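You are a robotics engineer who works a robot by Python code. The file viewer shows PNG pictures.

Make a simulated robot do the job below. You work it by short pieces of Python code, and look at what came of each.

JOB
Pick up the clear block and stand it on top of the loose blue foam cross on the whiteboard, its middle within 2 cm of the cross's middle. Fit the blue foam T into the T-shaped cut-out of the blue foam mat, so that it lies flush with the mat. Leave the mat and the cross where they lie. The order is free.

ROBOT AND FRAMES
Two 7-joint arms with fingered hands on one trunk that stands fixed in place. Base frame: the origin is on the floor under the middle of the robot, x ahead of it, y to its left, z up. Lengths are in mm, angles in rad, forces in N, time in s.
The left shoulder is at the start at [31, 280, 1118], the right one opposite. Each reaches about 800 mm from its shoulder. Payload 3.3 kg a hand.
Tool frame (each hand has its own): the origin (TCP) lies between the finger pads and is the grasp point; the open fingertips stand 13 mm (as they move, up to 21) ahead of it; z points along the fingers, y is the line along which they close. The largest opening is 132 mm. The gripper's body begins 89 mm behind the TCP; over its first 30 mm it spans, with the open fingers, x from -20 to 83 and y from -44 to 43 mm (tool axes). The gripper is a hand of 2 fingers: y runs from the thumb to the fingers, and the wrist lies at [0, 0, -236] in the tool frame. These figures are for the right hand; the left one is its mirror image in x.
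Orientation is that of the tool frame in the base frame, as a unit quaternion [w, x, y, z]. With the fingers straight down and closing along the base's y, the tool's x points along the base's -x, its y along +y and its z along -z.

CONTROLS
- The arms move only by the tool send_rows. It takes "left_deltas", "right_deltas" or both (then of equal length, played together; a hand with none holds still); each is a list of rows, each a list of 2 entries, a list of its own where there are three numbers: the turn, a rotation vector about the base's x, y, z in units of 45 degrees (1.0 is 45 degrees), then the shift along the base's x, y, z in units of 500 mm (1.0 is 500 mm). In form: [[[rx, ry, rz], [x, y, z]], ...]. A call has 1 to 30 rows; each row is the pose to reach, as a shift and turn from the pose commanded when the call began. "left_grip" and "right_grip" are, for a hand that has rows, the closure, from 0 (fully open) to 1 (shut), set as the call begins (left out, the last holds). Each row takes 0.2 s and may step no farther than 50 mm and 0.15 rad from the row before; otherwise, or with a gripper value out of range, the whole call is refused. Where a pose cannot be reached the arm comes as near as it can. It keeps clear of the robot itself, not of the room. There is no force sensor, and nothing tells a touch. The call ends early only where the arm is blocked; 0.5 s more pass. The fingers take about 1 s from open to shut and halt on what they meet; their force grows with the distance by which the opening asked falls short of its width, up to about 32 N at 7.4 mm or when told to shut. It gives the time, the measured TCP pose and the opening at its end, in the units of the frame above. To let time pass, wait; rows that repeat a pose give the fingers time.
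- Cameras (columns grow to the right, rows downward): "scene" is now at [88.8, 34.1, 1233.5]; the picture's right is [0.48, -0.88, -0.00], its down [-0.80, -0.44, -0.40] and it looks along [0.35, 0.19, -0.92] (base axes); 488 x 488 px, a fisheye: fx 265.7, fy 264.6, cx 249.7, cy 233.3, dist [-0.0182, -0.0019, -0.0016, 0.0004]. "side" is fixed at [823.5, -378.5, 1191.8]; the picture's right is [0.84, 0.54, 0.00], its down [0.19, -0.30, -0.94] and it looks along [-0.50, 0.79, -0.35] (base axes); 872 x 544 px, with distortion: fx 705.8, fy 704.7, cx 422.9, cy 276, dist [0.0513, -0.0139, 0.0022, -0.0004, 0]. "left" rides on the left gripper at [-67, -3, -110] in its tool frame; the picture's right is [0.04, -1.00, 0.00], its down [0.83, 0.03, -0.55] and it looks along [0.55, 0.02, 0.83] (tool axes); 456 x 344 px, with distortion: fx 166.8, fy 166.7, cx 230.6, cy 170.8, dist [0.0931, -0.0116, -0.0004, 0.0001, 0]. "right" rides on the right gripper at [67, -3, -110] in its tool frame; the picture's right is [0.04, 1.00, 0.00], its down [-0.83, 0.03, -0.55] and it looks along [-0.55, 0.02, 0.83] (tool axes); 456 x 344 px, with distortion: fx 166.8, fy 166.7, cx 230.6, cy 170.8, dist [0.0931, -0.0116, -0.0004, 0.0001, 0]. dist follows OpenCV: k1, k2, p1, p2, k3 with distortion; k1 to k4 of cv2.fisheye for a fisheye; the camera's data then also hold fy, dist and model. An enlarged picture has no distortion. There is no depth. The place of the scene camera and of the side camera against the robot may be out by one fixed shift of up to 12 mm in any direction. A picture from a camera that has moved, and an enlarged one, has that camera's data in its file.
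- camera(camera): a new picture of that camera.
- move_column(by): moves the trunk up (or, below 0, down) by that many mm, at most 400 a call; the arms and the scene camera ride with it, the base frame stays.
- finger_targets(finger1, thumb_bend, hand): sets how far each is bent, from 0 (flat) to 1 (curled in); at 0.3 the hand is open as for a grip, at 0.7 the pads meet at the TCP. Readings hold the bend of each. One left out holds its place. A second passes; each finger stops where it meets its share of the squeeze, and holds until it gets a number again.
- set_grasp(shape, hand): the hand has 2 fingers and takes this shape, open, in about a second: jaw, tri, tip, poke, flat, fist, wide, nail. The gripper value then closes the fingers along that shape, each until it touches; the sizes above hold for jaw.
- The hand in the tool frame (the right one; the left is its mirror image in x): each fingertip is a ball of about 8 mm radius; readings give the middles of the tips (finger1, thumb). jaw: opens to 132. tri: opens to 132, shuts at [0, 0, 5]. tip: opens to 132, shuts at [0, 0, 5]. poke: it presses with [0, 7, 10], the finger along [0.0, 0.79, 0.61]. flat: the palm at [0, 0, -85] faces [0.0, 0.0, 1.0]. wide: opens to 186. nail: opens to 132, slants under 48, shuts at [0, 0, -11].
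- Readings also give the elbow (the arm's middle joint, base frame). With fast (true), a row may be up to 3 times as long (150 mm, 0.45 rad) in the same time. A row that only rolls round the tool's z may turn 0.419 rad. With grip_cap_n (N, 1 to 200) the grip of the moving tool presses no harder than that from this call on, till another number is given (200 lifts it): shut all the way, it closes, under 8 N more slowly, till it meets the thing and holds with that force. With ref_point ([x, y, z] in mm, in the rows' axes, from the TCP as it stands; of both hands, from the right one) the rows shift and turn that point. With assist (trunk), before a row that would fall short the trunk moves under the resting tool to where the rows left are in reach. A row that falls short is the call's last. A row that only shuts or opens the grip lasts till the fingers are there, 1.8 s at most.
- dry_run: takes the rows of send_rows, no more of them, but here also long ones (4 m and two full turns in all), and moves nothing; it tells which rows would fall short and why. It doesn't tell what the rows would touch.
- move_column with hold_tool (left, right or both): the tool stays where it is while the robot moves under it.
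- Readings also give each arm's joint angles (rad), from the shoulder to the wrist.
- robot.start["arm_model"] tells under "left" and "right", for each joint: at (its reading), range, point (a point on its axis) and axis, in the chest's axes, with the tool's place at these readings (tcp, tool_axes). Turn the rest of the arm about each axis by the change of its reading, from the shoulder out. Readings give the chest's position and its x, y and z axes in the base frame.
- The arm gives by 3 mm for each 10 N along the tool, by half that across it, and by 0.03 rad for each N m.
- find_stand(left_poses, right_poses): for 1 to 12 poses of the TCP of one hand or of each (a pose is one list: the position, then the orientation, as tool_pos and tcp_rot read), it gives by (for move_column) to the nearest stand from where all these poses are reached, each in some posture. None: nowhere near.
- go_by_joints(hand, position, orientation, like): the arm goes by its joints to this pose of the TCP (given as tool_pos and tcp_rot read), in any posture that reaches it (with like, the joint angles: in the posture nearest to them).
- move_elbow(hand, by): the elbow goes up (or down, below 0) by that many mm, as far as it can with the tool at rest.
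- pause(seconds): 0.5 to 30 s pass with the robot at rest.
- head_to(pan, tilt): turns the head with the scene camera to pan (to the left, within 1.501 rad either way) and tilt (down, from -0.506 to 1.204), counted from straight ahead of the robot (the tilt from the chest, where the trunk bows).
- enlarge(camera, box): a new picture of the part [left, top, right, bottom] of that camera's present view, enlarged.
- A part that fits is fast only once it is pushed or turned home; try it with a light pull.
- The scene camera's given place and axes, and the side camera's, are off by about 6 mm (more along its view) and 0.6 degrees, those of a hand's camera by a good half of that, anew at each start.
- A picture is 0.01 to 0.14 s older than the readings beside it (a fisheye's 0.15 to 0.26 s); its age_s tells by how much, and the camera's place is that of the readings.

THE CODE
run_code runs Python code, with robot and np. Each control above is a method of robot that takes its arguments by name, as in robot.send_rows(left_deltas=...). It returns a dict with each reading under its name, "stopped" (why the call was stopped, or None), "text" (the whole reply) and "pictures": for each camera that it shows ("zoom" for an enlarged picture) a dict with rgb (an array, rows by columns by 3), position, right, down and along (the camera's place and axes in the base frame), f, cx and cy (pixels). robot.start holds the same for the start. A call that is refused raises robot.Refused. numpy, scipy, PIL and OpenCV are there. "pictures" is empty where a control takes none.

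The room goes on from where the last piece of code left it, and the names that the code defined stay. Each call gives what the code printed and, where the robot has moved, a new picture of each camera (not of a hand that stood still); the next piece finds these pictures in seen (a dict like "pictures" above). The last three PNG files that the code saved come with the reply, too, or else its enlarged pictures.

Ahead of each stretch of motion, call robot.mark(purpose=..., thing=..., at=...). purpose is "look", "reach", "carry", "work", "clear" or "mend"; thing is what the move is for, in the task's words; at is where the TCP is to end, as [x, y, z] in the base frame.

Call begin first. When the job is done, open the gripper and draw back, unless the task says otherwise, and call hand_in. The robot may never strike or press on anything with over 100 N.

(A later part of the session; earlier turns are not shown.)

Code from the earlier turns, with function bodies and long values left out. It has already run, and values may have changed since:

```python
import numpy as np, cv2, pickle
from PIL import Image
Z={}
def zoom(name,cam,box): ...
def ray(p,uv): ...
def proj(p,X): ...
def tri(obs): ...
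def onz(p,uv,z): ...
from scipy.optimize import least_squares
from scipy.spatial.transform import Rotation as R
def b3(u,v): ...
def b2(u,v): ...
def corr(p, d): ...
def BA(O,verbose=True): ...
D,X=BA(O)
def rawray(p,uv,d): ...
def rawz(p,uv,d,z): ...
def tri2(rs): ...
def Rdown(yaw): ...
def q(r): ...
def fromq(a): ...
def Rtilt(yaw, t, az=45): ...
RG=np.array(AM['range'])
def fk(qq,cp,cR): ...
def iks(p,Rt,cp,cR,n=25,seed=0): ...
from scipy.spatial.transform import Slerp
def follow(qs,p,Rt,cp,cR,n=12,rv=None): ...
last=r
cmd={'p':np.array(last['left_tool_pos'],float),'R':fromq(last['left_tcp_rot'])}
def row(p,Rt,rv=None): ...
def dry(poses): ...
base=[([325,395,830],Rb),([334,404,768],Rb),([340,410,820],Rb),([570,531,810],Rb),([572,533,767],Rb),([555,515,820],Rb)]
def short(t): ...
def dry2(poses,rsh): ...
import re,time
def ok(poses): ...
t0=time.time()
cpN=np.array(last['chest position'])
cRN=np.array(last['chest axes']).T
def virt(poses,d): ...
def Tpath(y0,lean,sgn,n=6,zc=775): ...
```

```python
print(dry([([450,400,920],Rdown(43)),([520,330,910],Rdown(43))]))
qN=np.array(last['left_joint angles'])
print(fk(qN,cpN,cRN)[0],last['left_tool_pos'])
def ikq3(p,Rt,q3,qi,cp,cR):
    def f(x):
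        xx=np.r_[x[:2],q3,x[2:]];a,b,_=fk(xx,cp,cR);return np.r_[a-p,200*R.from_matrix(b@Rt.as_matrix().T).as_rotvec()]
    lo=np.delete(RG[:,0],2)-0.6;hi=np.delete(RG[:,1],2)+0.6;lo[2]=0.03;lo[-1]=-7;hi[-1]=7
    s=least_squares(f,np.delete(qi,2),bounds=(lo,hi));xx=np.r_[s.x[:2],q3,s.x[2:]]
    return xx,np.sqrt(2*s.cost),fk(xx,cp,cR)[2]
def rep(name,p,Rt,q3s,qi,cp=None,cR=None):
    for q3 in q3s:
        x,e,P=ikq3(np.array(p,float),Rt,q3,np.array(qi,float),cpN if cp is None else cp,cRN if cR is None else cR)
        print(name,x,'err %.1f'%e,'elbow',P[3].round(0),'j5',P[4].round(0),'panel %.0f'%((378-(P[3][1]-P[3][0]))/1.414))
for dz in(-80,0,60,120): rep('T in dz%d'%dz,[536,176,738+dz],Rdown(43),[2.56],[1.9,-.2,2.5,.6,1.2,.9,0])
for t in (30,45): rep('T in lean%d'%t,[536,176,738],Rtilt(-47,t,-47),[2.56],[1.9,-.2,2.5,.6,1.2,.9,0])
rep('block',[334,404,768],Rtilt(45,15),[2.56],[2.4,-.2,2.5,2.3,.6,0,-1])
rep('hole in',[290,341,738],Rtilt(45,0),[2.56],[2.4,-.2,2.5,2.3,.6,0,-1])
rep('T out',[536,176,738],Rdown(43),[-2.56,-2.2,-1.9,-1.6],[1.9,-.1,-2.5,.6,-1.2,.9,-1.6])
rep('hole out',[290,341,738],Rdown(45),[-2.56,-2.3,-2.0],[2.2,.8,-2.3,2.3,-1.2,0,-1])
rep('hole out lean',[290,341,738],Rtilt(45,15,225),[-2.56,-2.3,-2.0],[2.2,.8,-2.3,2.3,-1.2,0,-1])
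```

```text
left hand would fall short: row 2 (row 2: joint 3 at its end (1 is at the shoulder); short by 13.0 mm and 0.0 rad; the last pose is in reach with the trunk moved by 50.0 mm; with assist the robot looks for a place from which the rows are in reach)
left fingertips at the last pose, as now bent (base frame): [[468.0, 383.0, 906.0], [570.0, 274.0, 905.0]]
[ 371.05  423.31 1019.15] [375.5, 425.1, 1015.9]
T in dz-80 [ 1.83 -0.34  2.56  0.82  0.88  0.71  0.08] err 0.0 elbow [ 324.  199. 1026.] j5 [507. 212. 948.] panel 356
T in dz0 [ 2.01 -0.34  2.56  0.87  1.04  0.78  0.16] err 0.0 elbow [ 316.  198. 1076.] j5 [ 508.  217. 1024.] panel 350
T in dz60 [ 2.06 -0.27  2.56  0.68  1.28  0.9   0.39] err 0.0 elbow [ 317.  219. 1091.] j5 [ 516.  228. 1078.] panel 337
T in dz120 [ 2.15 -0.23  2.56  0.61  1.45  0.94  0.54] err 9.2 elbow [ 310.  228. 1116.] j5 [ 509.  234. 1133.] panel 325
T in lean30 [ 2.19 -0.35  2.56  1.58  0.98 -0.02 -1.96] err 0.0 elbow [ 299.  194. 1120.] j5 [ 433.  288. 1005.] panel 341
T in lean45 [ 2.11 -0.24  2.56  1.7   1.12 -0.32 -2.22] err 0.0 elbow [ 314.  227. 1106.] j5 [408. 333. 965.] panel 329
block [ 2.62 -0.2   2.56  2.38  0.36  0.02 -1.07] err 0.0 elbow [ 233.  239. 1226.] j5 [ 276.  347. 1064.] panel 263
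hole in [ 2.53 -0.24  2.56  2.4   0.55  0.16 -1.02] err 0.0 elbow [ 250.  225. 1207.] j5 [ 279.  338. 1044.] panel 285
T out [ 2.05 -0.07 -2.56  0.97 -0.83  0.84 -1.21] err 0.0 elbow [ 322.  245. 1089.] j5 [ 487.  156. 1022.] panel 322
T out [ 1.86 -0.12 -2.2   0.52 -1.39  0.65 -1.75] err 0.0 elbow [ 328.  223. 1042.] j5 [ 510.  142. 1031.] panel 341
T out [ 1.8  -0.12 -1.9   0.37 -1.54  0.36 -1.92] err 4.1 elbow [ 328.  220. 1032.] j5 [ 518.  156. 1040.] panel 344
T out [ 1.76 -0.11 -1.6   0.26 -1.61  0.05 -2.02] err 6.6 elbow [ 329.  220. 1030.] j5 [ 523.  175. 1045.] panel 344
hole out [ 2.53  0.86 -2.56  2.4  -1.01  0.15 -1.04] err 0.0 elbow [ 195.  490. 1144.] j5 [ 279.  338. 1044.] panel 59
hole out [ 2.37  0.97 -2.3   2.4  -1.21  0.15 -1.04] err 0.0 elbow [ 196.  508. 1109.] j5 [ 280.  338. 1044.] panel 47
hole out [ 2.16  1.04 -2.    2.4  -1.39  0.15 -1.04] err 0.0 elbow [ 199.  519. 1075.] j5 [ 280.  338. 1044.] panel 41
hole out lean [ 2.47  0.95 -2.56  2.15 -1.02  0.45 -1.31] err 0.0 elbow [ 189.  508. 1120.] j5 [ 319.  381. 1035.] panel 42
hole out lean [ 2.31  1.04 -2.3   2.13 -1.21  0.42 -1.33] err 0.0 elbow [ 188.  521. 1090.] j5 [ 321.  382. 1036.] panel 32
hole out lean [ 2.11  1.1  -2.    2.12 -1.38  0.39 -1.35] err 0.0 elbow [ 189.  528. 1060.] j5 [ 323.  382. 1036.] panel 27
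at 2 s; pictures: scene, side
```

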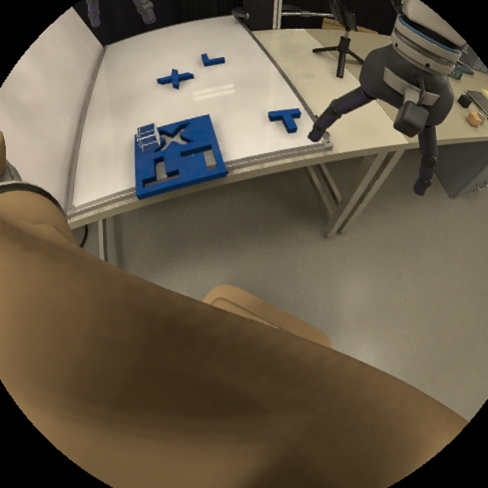

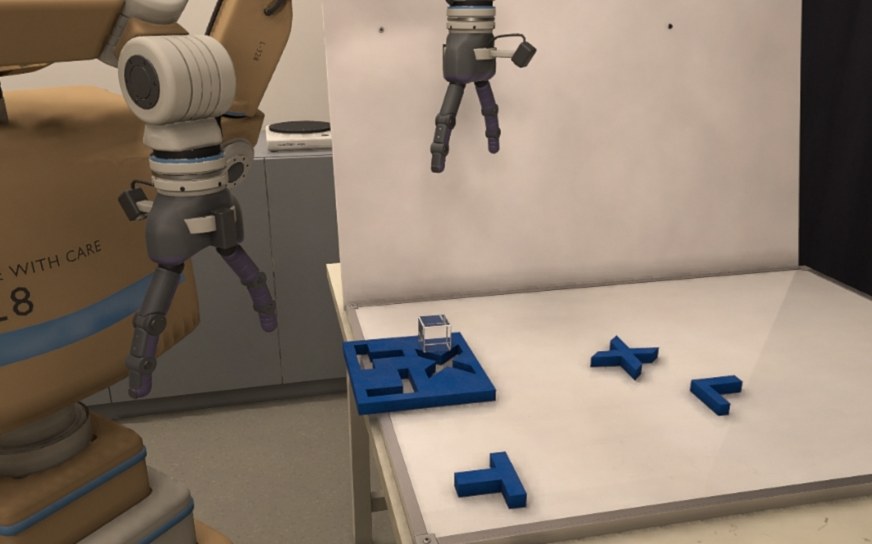

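```python
def full(poses):
    t=dry(poses)
    if t.startswith('every'): return 'ok'
    m=re.search(r'\(row (\d+): ([^;]*); short by ([\d.]+) mm and ([\d.]+)',t)
    return (m.group(1)+':'+('body' if 'body' in m.group(2) else m.group(2)[:22])+' '+m.group(3)+'/'+m.group(4)) if m else t[:150]
qi=[1.9,-.2,2.5,.6,1.2,.9,0]
for lean in (0,4,8,12):
  for z in (738,770,800):
    RT=Rtilt(43,lean,223)
    x,e,P=ikq3(np.array([536,176,z]),RT,2.56,np.array(qi),cpN,cRN)
    print('T lean',lean,z,x,round(e,1),full([([450,400,800],Rdown(43)),([530,330,z],RT),([536,176,z],RT)]))
for lean in (-10,-5,0,5):
  for z in (690,738,770):
    RT=Rtilt(45,lean,45)
    x,e,P=ikq3(np.array([290,341,z]),RT,2.56,np.array([2.4,-.2,2.5,2.3,.6,0,-1]),cpN,cRN)
    print('H lean',lean,z,x,round(e,1),full([([380,420,800],Rdown(43)),([290,341,z],RT)]))
```

```text
T lean 0 738 [ 2.01 -0.34  2.56  0.87  1.04  0.78  0.16] 0.0 3:body 36.0/0.0
T lean 0 770 [ 2.06 -0.31  2.56  0.82  1.13  0.84  0.24] 0.0 3:body 29.0/0.0
T lean 0 800 [ 2.06 -0.26  2.56  0.66  1.3   0.91  0.41] 0.0 ok
T lean 4 738 [ 1.88 -0.2   2.56  0.52  1.28  0.88  0.42] 1.7 ok
T lean 4 770 [ 1.95 -0.2   2.56  0.55  1.34  0.89  0.45] 4.2 3:joint 3 at its end (1  17.0/0.0
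T lean 4 800 [ 2.02 -0.2   2.56  0.57  1.4   0.9   0.49] 7.6 3:joint 3 at its end (1  59.0/0.0
T lean 8 738 [ 1.88 -0.17  2.56  0.52  1.32  0.84  0.42] 10.0 2:joint 3 at its end (1  9.0/0.017
T lean 8 770 [ 1.95 -0.17  2.56  0.54  1.38  0.85  0.46] 12.4 2:joint 3 at its end (1  13.0/0.017
T lean 8 800 [ 2.01 -0.17  2.56  0.56  1.44  0.86  0.5 ] 15.6 2:joint 3 at its end (1  17.0/0.017
T lean 12 738 [ 1.87 -0.14  2.56  0.51  1.36  0.81  0.43] 18.4 2:joint 3 at its end (1  28.0/0.052
T lean 12 770 [ 1.94 -0.15  2.56  0.54  1.42  0.82  0.47] 20.6 2:joint 3 at its end (1  26.0/0.052
T lean 12 800 [ 2.   -0.15  2.56  0.55  1.48  0.83  0.51] 23.7 2:joint 3 at its end (1  32.0/0.07
H lean -10 690 [ 2.32 -0.09  2.56  2.2   0.6   0.25 -1.02] 0.0 ok
H lean -10 738 [ 2.51 -0.1   2.56  2.25  0.55  0.39 -1.04] 0.0 ok
H lean -10 770 [ 2.62 -0.1   2.56  2.26  0.53  0.5  -1.03] 0.0 ok
H lean -5 690 [ 2.33 -0.16  2.56  2.28  0.59  0.12 -1.02] 0.0 ok
H lean -5 738 [ 2.52 -0.17  2.56  2.33  0.55  0.28 -1.03] 0.0 ok
H lean -5 770 [ 2.65 -0.17  2.56  2.34  0.52  0.39 -1.03] 0.0 ok
H lean 0 690 [ 2.33 -0.23  2.56  2.36  0.59 -0.   -1.  ] 0.0 ok
H lean 0 738 [ 2.53 -0.24  2.56  2.4   0.55  0.16 -1.02] 0.0 ok
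H lean 0 770 [ 2.66 -0.25  2.56  2.41  0.52  0.28 -1.03] 0.0 ok
H lean 5 690 [ 2.32 -0.32  2.56  2.42  0.59 -0.13 -0.97] 0.0 2:body 19.0/0.017
H lean 5 738 [ 2.53 -0.32  2.56  2.47  0.56  0.04 -1.  ] 0.0 2:body 11.0/0.0
H lean 5 770 [ 2.67 -0.33  2.56  2.48  0.53  0.17 -1.01] 0.0 2:body 21.0/0.017
at 2 s; pictures: scene, side
```

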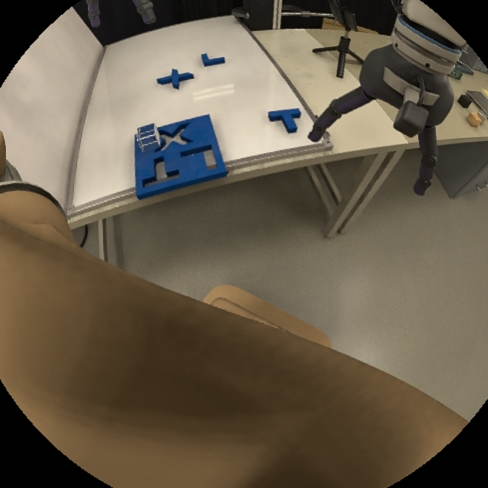

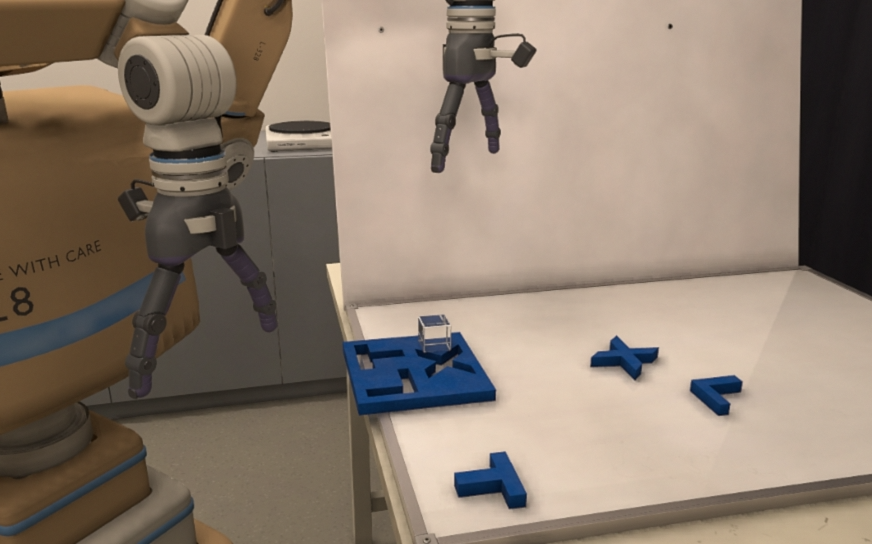

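```python
def chest(d): # d mm lower than now
    return cpN+np.array([11.6,0,-108.7])*d/110,R.from_euler('y',3.53*d/110,degrees=True).as_matrix()@cRN
Tin=(X['T4']+X['T7'])/2;Hin=(X['H4']+X['H7'])/2
uT=np.array([np.cos(np.radians(223)),np.sin(np.radians(223)),0]);uH=np.array([.7071,.7071,0])
for d in (-90,-70,-50,-30,0,30,60):
    cp,cR=chest(d)
    for s in (11,16):
        out=[]
        for z in (738,765,800):
            p=Tin+s*uT;p[2]=z
            x,e,P=ikq3(p,Rdown(43),2.56,np.array(qi),cp,cR);out.append('z%d q2 %.2f q4 %.2f q5 %.2f q7 %.2f e%.1f'%(z,x[1],x[3],x[4],x[6],e))
        p=Hin+s*uH;p[2]=738
        x,e,P=ikq3(p,Rdown(45),2.56,np.array([2.4,-.2,2.5,2.3,.6,0,-1]),cp,cR)
        print(d,s,' | '.join(out),'|| hole q2 %.2f q4 %.2f'%(x[1],x[3]))
```

```text
-90 11 z738 q2 -0.20 q4 0.41 q5 1.00 q7 0.26 e0.6 | z765 q2 -0.23 q4 0.52 q5 1.02 q7 0.24 e0.0 | z800 q2 -0.23 q4 0.53 q5 1.11 q7 0.30 e0.0 || hole q2 -0.25 q4 2.27
-90 16 z738 q2 -0.25 q4 0.56 q5 0.94 q7 0.18 e0.0 | z765 q2 -0.27 q4 0.63 q5 0.97 q7 0.19 e0.0 | z800 q2 -0.27 q4 0.66 q5 1.05 q7 0.23 e0.0 || hole q2 -0.24 q4 2.25
-70 11 z738 q2 -0.25 q4 0.59 q5 0.97 q7 0.19 e0.0 | z765 q2 -0.26 q4 0.63 q5 1.02 q7 0.21 e0.0 | z800 q2 -0.24 q4 0.60 q5 1.13 q7 0.30 e0.0 || hole q2 -0.25 q4 2.31
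-70 16 z738 q2 -0.28 q4 0.67 q5 0.94 q7 0.16 e0.0 | z765 q2 -0.29 q4 0.71 q5 0.99 q7 0.18 e0.0 | z800 q2 -0.28 q4 0.70 q5 1.08 q7 0.24 e0.0 || hole q2 -0.24 q4 2.29
-50 11 z738 q2 -0.28 q4 0.68 q5 0.98 q7 0.17 e0.0 | z765 q2 -0.27 q4 0.69 q5 1.04 q7 0.21 e0.0 | z800 q2 -0.24 q4 0.60 q5 1.18 q7 0.33 e0.0 || hole q2 -0.25 q4 2.35
-50 16 z738 q2 -0.30 q4 0.74 q5 0.96 q7 0.15 e0.0 | z765 q2 -0.30 q4 0.75 q5 1.02 q7 0.18 e0.0 | z800 q2 -0.28 q4 0.71 q5 1.13 q7 0.27 e0.0 || hole q2 -0.24 q4 2.33
-30 11 z738 q2 -0.29 q4 0.74 q5 1.01 q7 0.17 e0.0 | z765 q2 -0.28 q4 0.72 q5 1.08 q7 0.22 e0.0 | z800 q2 -0.22 q4 0.54 q5 1.27 q7 0.42 e0.3 || hole q2 -0.25 q4 2.38
-30 16 z738 q2 -0.32 q4 0.79 q5 0.99 q7 0.15 e0.0 | z765 q2 -0.31 q4 0.78 q5 1.06 q7 0.20 e0.0 | z800 q2 -0.27 q4 0.69 q5 1.19 q7 0.32 e0.0 || hole q2 -0.24 q4 2.36
0 11 z738 q2 -0.30 q4 0.78 q5 1.06 q7 0.19 e0.0 | z765 q2 -0.28 q4 0.72 q5 1.16 q7 0.28 e0.0 | z800 q2 -0.22 q4 0.57 q5 1.34 q7 0.46 e2.1 || hole q2 -0.26 q4 2.42
0 16 z738 q2 -0.32 q4 0.83 q5 1.05 q7 0.17 e0.0 | z765 q2 -0.30 q4 0.79 q5 1.13 q7 0.24 e0.0 | z800 q2 -0.23 q4 0.57 q5 1.35 q7 0.47 e0.7 || hole q2 -0.24 q4 2.40
30 11 z738 q2 -0.30 q4 0.79 q5 1.14 q7 0.24 e0.0 | z765 q2 -0.24 q4 0.62 q5 1.30 q7 0.42 e0.0 | z800 q2 -0.22 q4 0.59 q5 1.40 q7 0.50 e5.0 || hole q2 -0.26 q4 2.44
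30 16 z738 q2 -0.32 q4 0.84 q5 1.12 q7 0.22 e0.0 | z765 q2 -0.28 q4 0.74 q5 1.24 q7 0.33 e0.0 | z800 q2 -0.23 q4 0.59 q5 1.41 q7 0.51 e3.6 || hole q2 -0.25 q4 2.42
60 11 z738 q2 -0.27 q4 0.73 q5 1.25 q7 0.34 e0.0 | z765 q2 -0.23 q4 0.59 q5 1.40 q7 0.50 e2.6 | z800 q2 -0.23 q4 0.61 q5 1.45 q7 0.53 e8.9 || hole q2 -0.27 q4 2.44
60 16 z738 q2 -0.30 q4 0.80 q5 1.21 q7 0.30 e0.0 | z765 q2 -0.23 q4 0.59 q5 1.41 q7 0.51 e1.2 | z800 q2 -0.23 q4 0.61 q5 1.47 q7 0.55 e7.5 || hole q2 -0.26 q4 2.43
at 2 s; pictures: none, as the robot has not moved
```

```python
cp,cR=chest(-85)
for x_ in (290,330,370,410,450,490,520,540):
    res=None
    for y_ in range(420,150,-10):
        x,e,P=ikq3(np.array([x_,y_,775]),Rdown(44),2.56,np.array([2.2,-.2,2.5,1.5,.8,.5,-.5]),cp,cR)
        if e<0.5 and x[1]>-0.25: res=y_
    print(x_,res,end=' ; ')
print()
pT=Tin+13*uT;pH=Hin+13*uH;print(pT,pH)
def P3(p,z): return [p[0],p[1],z]
for d in (-70,-80,-90):
  for y0 in (-137,43):
    pre=[([450,450,830],Rdown(45)),([500,380,820],Rdown(45+(y0-45)*.4)),([525,280,800],Rdown(45+(y0-45)*.8)),(P3(pT,790),Rdown(y0)),(P3(pT,738),Rdown(y0)),(P3(pT,765),Rdown(y0)),
         ([528,260,775],Rdown(y0+35)),([495,330,780],Rdown(y0+70)),([440,365,780],Rdown(y0+105)),([360,365,775],Rdown(y0+145)),(P3(pH,765),Rdown(y0+182)),(P3(pH,738),Rdown(y0+182))]
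    print(d,y0,full(virt(pre,d)))
```

```text
290 340 ; 330 350 ; 370 340 ; 410 340 ; 450 320 ; 490 290 ; 520 260 ; 540 210 ; 
[540.62 179.35 734.31] [288.15 339.28 736.  ]
-70 -137 ok
-70 43 10:body 22.0/1.536
-80 -137 ok
-80 43 10:body 22.0/1.518
-90 -137 ok
-90 43 10:body 22.0/1.518
at 2 s; pictures: scene, side
```

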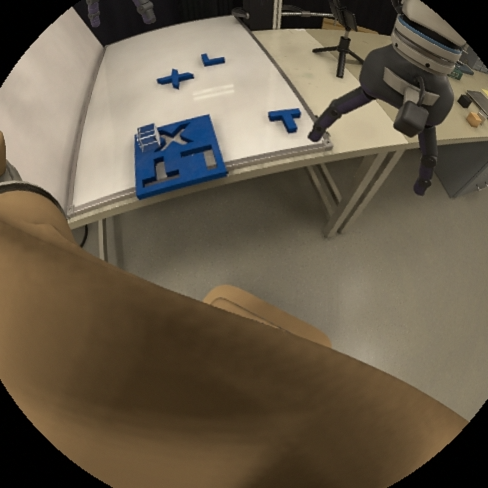

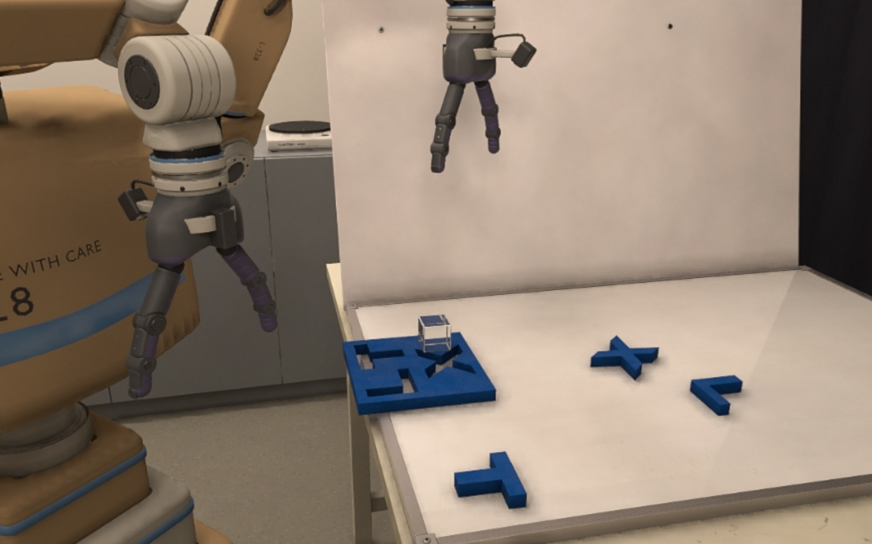

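```python
from scipy.interpolate import CubicSpline, PchipInterpolator
def plan(wps,v=40,w=0.13,ease=True,nmin=2):
    Ps=[cmd['p']]+[np.array(p,float) for p,_ in wps];Rs=[cmd['R']]+[r_ for _,r_ in wps]
    seg=[max(np.linalg.norm(Ps[i+1]-Ps[i])/v,(Rs[i+1]*Rs[i].inv()).magnitude()/w,1e-3) for i in range(len(wps))]
    T=np.r_[0,np.cumsum(seg)];sp=PchipInterpolator(T,np.array(Ps));sl=Slerp(T,R.concatenate(Rs))
    n=max(nmin,int(np.ceil(T[-1]))+(2 if ease else 0))
    while True:
        wt=np.ones(n)
        if ease and n>3: wt[0]=0.5;wt[-1]=0.3;wt[-2]=0.7
        s=np.clip(np.cumsum(wt)/wt.sum()*T[-1],0,T[-1]);P=sp(s);RR=sl(s)
        dp=np.linalg.norm(np.diff(np.vstack([Ps[0],P]),axis=0),axis=1).max()
        al=[Rs[0]]+[RR[i] for i in range(n)];dr=max((al[i+1]*al[i].inv()).magnitude() for i in range(n))
        if dp<48 and dr<0.147: break
        n+=1
    return [(P[i],RR[i]) for i in range(n)]
def mkrows(poses):
    rows=[];prev=np.zeros(3)
    for p,Rt in poses:
        rv=(Rt*cmd['R'].inv()).as_rotvec();a=np.linalg.norm(rv)
        if a>1e-6:
            alt=rv*(a-2*np.pi)/a
            if np.linalg.norm(alt-prev)<np.linalg.norm(rv-prev): rv=alt
        prev=rv;rows.append(row(p,Rt,rv))
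    return rows
def go(poses,grip=None,check=True,**kw):
    global last
    rows=mkrows(poses)
    if check:
        t=robot.dry_run(left_deltas=rows)['text']
        if not t.startswith('every'): print('NOT SENT',t);return None
    if grip is not None: kw['left_grip']=grip
    r=robot.send_rows(left_deltas=rows,**kw);last=r
    cmd['p'],cmd['R']=np.array(poses[-1][0],float),poses[-1][1]
    Rm=fromq(r['left_tcp_rot'])
    print(len(rows),'rows; stopped:',r['stopped'],'| pos',r['left_tool_pos'],'err',np.array(r['left_tool_pos'])-cmd['p'],'rot err deg',np.degrees((Rm*cmd['R'].inv()).as_rotvec()),'width',r['left_gripper_width'])
    print('tips',r['left_fingertips'],'q',r['left_joint angles'],'elbow',r['left_elbow'],'chest',r['chest position'])
    return r
Rb=Rtilt(45,15)
robot.mark(purpose="reach",thing="clear block",at=[334,404,770])
r=go(plan([([356,416,905],Rtilt(28,6)),([334,404,820],Rb)]),grip=0.42)
```

```text
9 rows; stopped: None | pos [334.2, 403.1, 820.0] err [ 0.2 -0.9 -0. ] rot err deg [-0.1   0.28 -0.03] width 78.5
tips [[0.7, 45.7, 6.2], [-0.2, -47.0, 4.9]] q [2.74, -0.346, 2.395, 2.382, 0.531, 0.232, -1.093] elbow [200.6, 199.4, 1241.1] chest [27.6, 1.4, 1007.9]
at 5 s; pictures: scene, left, side
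```

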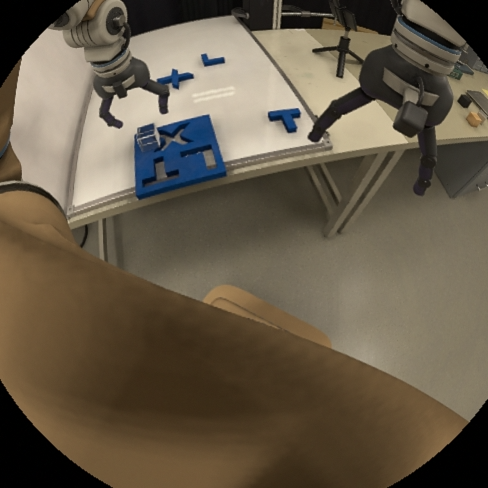

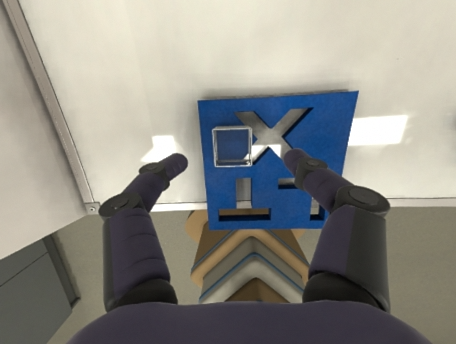

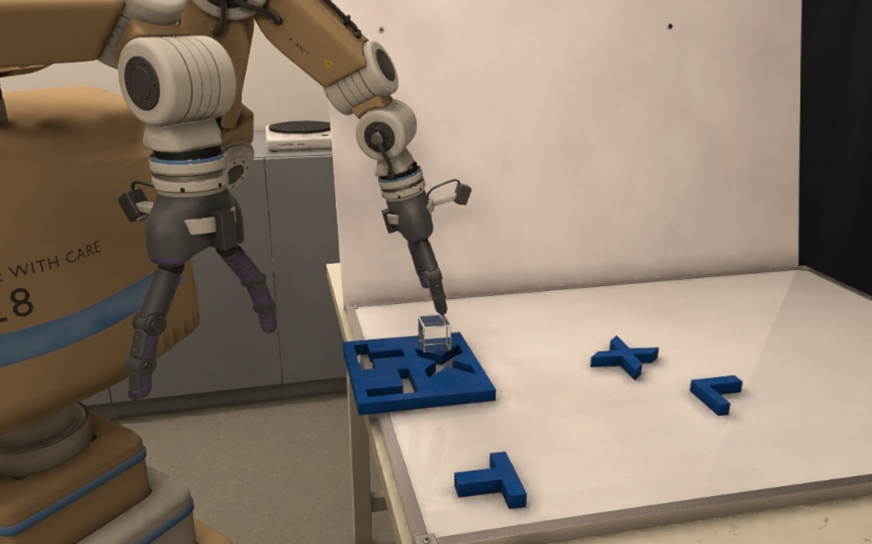

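```python
RD={}
def snap(name,cam,box):
    r=robot.enlarge(camera=cam,box=box);p=r['pictures']['zoom'];Z[name]=p;RD[name]=last
    Image.fromarray(p['rgb']).save(name+'.png');return p
def overlay(name,p,polys,s=2,g=0.7,pts=()):
    im=cv2.resize(p['rgb'],None,fx=s,fy=s,interpolation=cv2.INTER_CUBIC);im=((im/255.)**g*255).astype(np.uint8)
    for poly,col in polys:
        uv=(proj(p,np.array(poly))+0.5)*s-0.5
        cv2.polylines(im,[np.round(uv*16).astype(np.int32)],True,col,1,cv2.LINE_AA,4)
    for c,rad,col in pts:
        uv=(proj(p,np.array(c))+0.5)*s-0.5;rr=rad*p['f']/((np.array(c)-p['position'])@p['along'])*s
        cv2.circle(im,tuple(np.round(uv*16).astype(int)),int(rr*16),col,1,cv2.LINE_AA,4)
    Image.fromarray(im).save(name+'.png')
def tips(r):
    return fromq(r['left_tcp_rot']).apply(np.array(r['left_fingertips']))+np.array(r['left_tool_pos'])
snap('l_a','left',[190,85,365,235]);snap('l_b','left',[200,115,300,230]);snap('s_a','side',[385,270,500,360]);snap('c_a','scene',[92,75,192,175])
polys=[([X[k] for k in 'ABCD'],(255,0,0)),([X['H%d'%i] for i in range(1,9)],(255,0,0)),([X['K%d'%i] for i in range(1,5)],(0,255,0))]
tp=[(c,8,(255,255,0)) for c in tips(last)]
overlay('o1',corr(Z['l_a'],D['l']),polys,3,pts=tp);overlay('o2',corr(Z['s_a'],D['s']),polys,1,pts=tp);overlay('o3',corr(Z['c_a'],D['c']),polys,2,pts=tp)
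```

```text
at 5 s; pictures: o1.png, o2.png, o3.png
```

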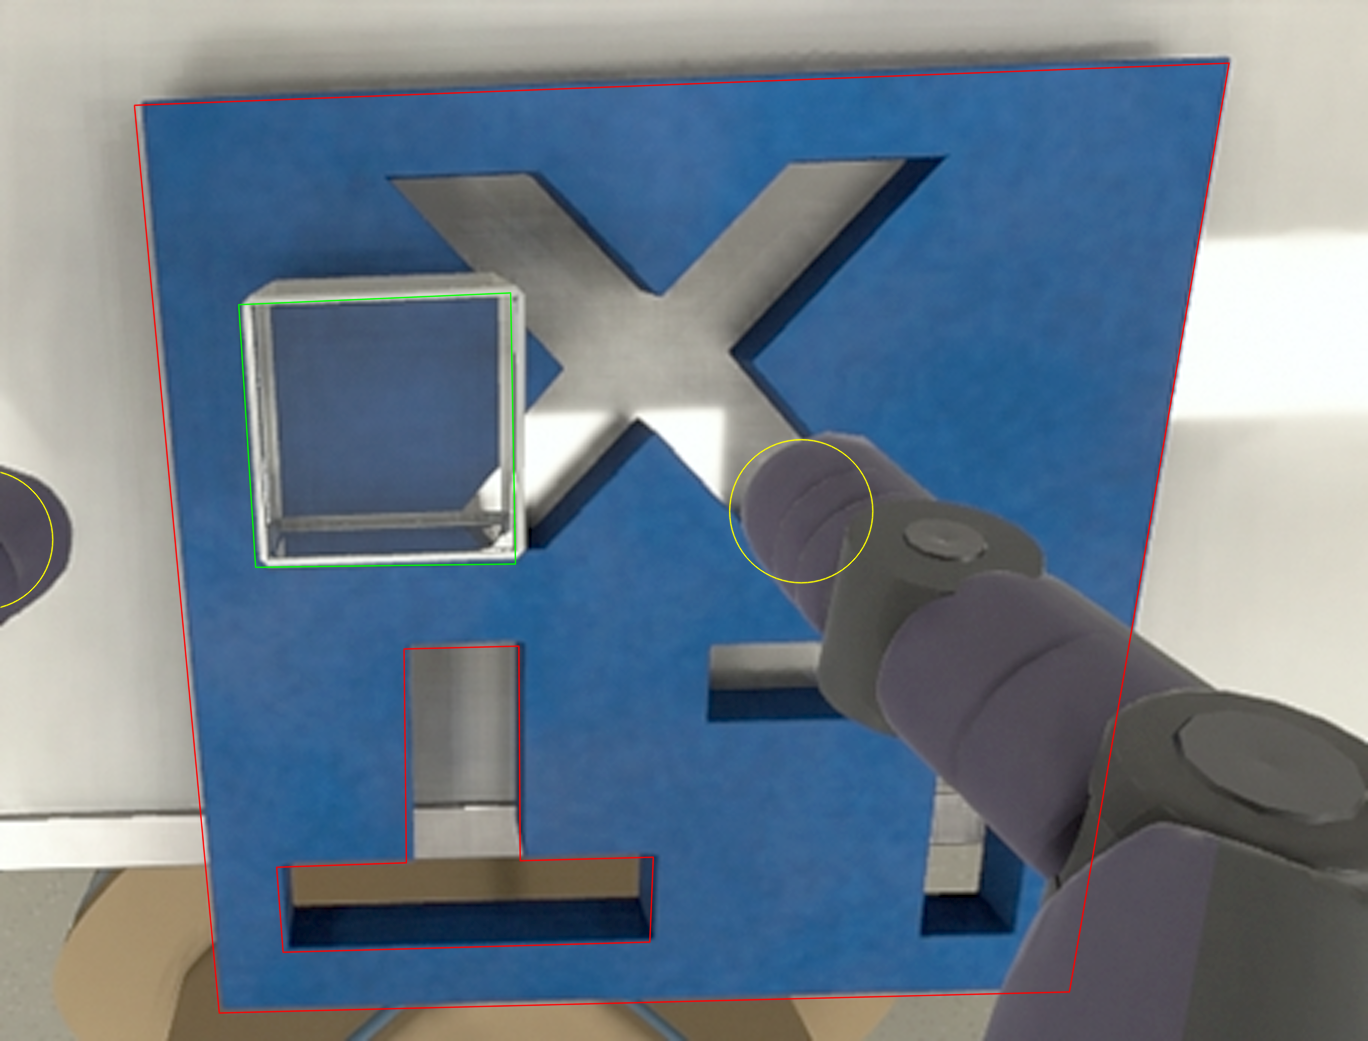

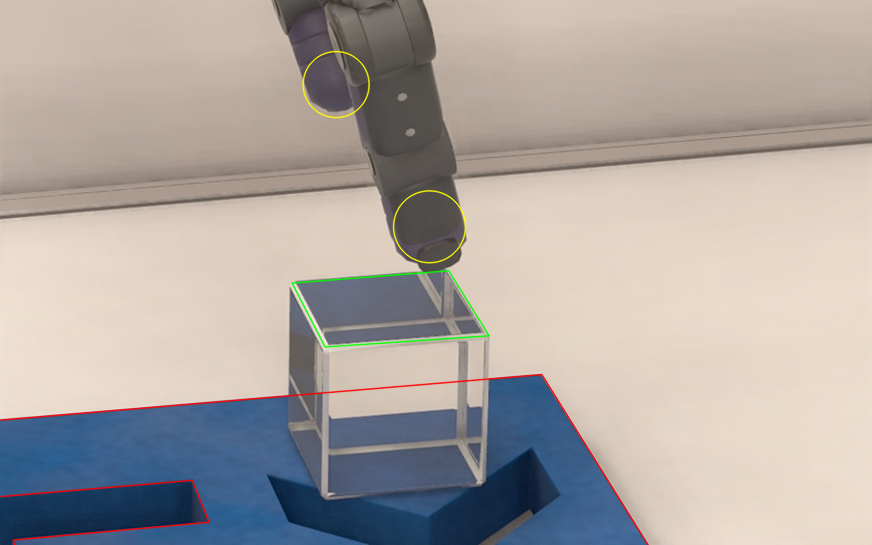

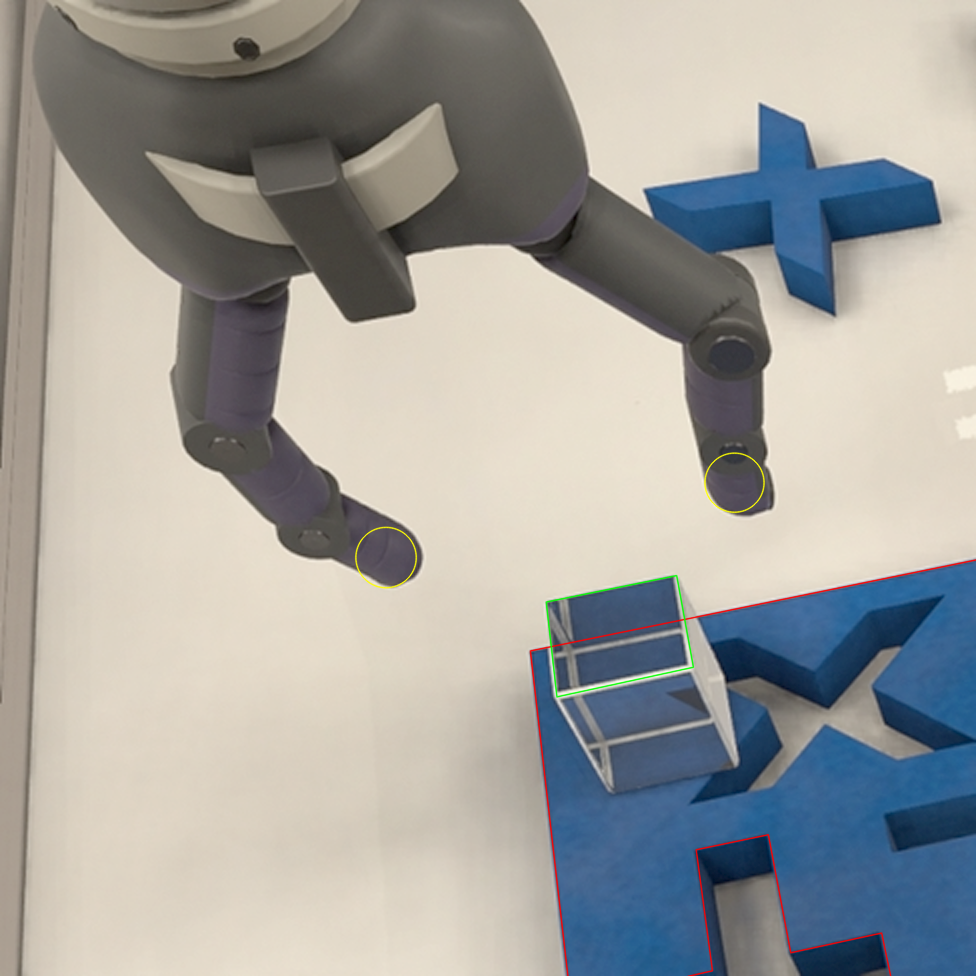

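```python
r=go(plan([([334.8,405.6,765.5],Rb)],v=25))
r=go([(cmd['p'].copy(),Rb)],grip=1.0,grip_cap_n=15,check=False)
print(tips(last))
snap('s_b','side',[385,280,500,370]);snap('l_c','left',[160,100,310,230]);snap('c_b','scene',[105,90,185,170])
```

```text
5 rows; stopped: None | pos [333.4, 405.6, 766.6] err [-1.4  0.   1.1] rot err deg [-0.1   0.28 -0.03] width 78.6
tips [[0.7, 45.7, 6.2], [-0.2, -47.0, 4.9]] q [2.559, -0.295, 2.428, 2.398, 0.527, 0.021, -1.082] elbow [241.3, 213.2, 1211.7] chest [27.8, 1.4, 1007.9]
1 rows; stopped: None | pos [333.4, 405.7, 766.3] err [-1.4  0.1  0.8] rot err deg [-0.1   0.28 -0.03] width 35.3
tips [[0.1, 23.8, 4.8], [0.8, -27.0, 3.8]] q [2.559, -0.293, 2.428, 2.398, 0.527, 0.021, -1.082] elbow [242.3, 212.5, 1209.5] chest [27.9, 1.5, 1007.9]
[[317.37 423.34 761.68]
 [352.61 386.74 762.36]]
at 9 s; pictures: scene, left, side, s_b.png, l_c.png, c_b.png
```

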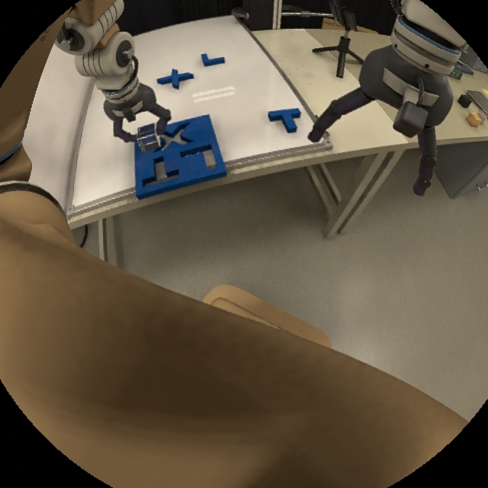

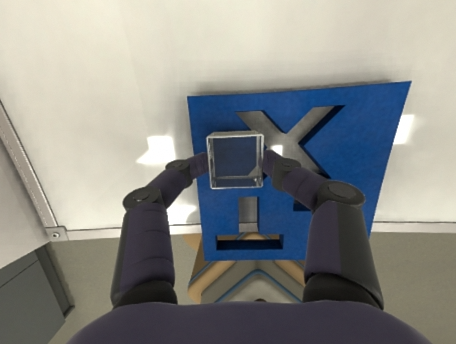

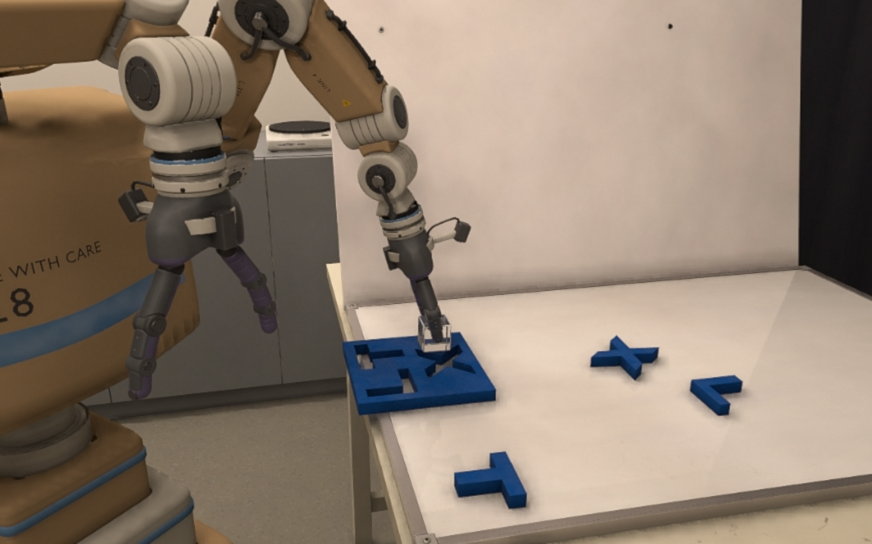

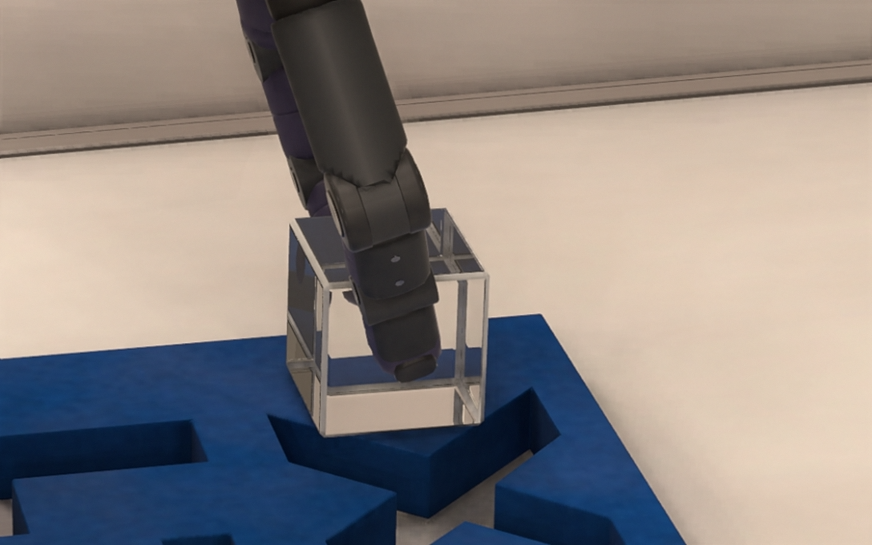

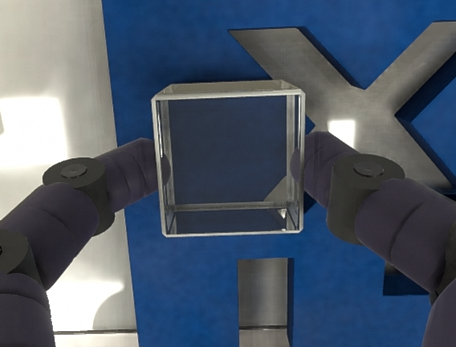

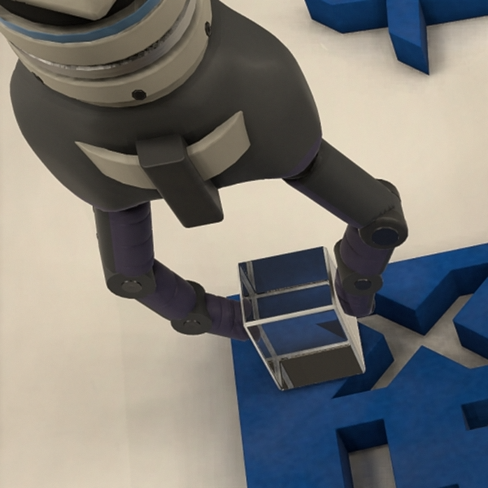

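```python
robot.mark(purpose="carry",thing="clear block",at=[571,535,765])
r=go(plan([([337,407,795],Rb),([450,470,812],Rb),([560,529,797],Rb),([571.2,535.3,777],Rb)],v=42))
snap('s_c','side',[565,290,685,390]);snap('l_d','left',[160,90,320,230]);snap('c_c','scene',[140,40,215,105])
off=np.array(last['left_tool_pos'])-np.array([333.4,405.7,766.3])
polys=[([X['X%d'%i] for i in range(1,5)],(255,0,0)),([X['K%d'%i]+off for i in range(1,5)],(0,255,0))]
overlay('o1',corr(Z['l_d'],D['l']),polys,2);overlay('o2',corr(Z['s_c'],D['s']),polys,1);overlay('o3',corr(Z['c_c'],D['c']),polys,2)
```

```text
10 rows; stopped: None | pos [571.3, 533.9, 776.6] err [ 0.1 -1.4 -0.4] rot err deg [0.08 0.1  0.08] width 35.3
tips [[0.1, 23.8, 4.8], [0.8, -27.0, 3.8]] q [2.042, 0.25, 2.382, 0.782, 0.771, 0.756, -0.56] elbow [310.9, 371.9, 1085.7] chest [28.9, 1.5, 1008.8]
at 12 s; pictures: scene, left, side, o1.png, o2.png, o3.png
```

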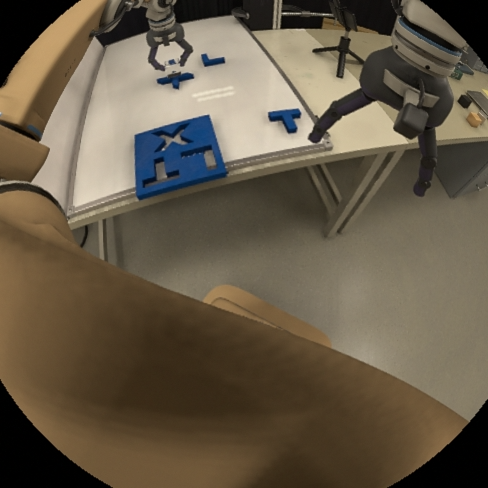

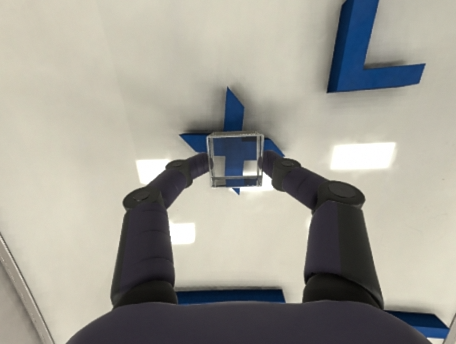

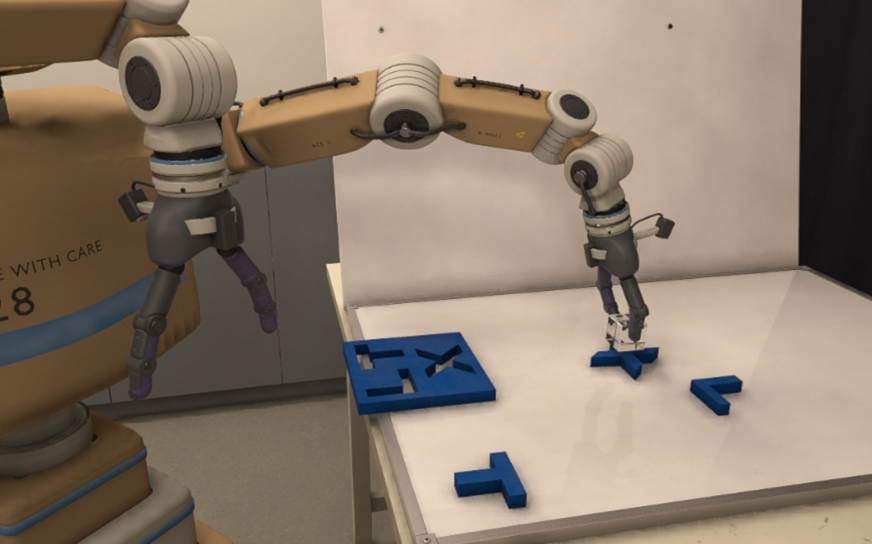

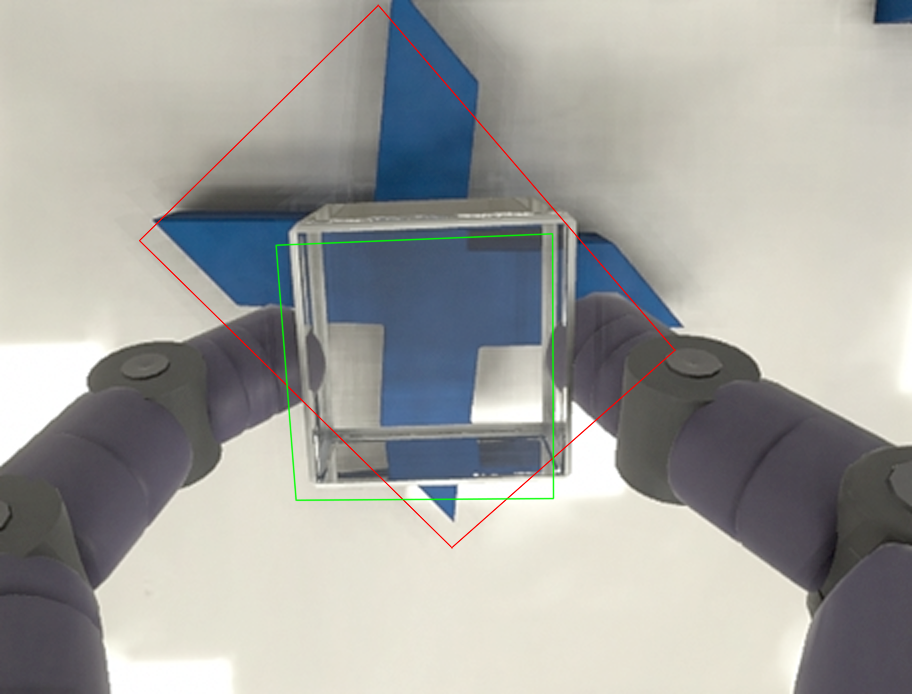

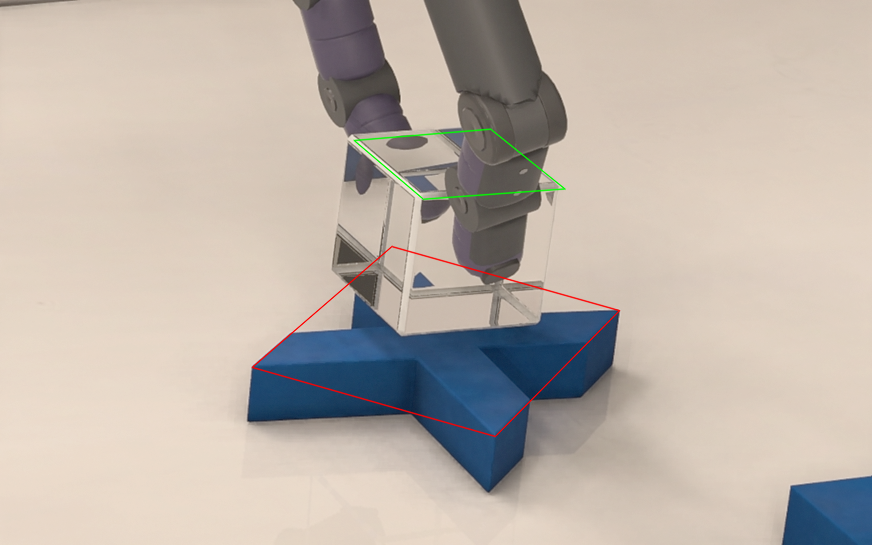

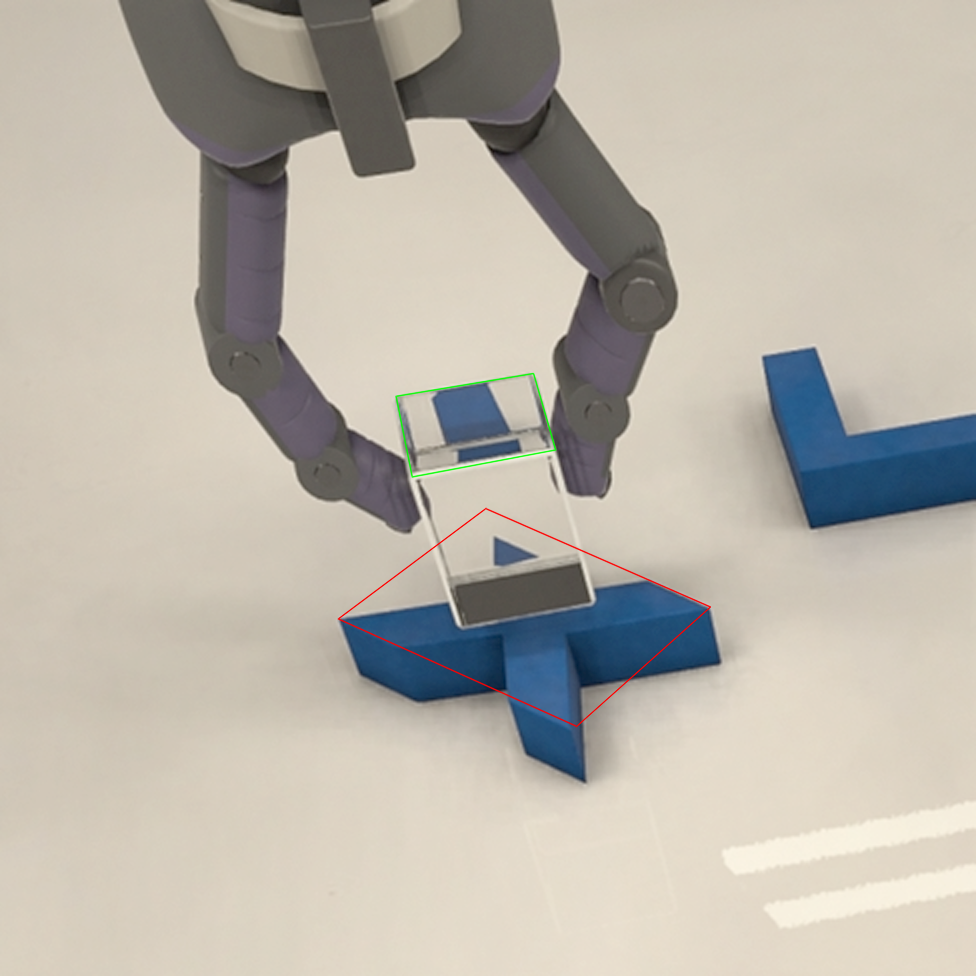

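```python
r=go([([571.6,536.3,771],Rb),([571.9,536.8,767],Rb),([572,537,765],Rb)])
snap('s_d','side',[580,300,670,385]);snap('c_d','scene',[150,50,205,100])
```

```text
3 rows; stopped: None | pos [570.0, 537.3, 763.7] err [-2.   0.3 -1.3] rot err deg [0.08 0.1  0.08] width 35.3
tips [[0.1, 23.8, 4.8], [0.8, -27.0, 3.8]] q [2.016, 0.255, 2.381, 0.778, 0.764, 0.733, -0.564] elbow [312.5, 375.0, 1080.8] chest [28.9, 1.5, 1008.8]
at 14 s; pictures: scene, left, side, s_d.png, c_d.png
```

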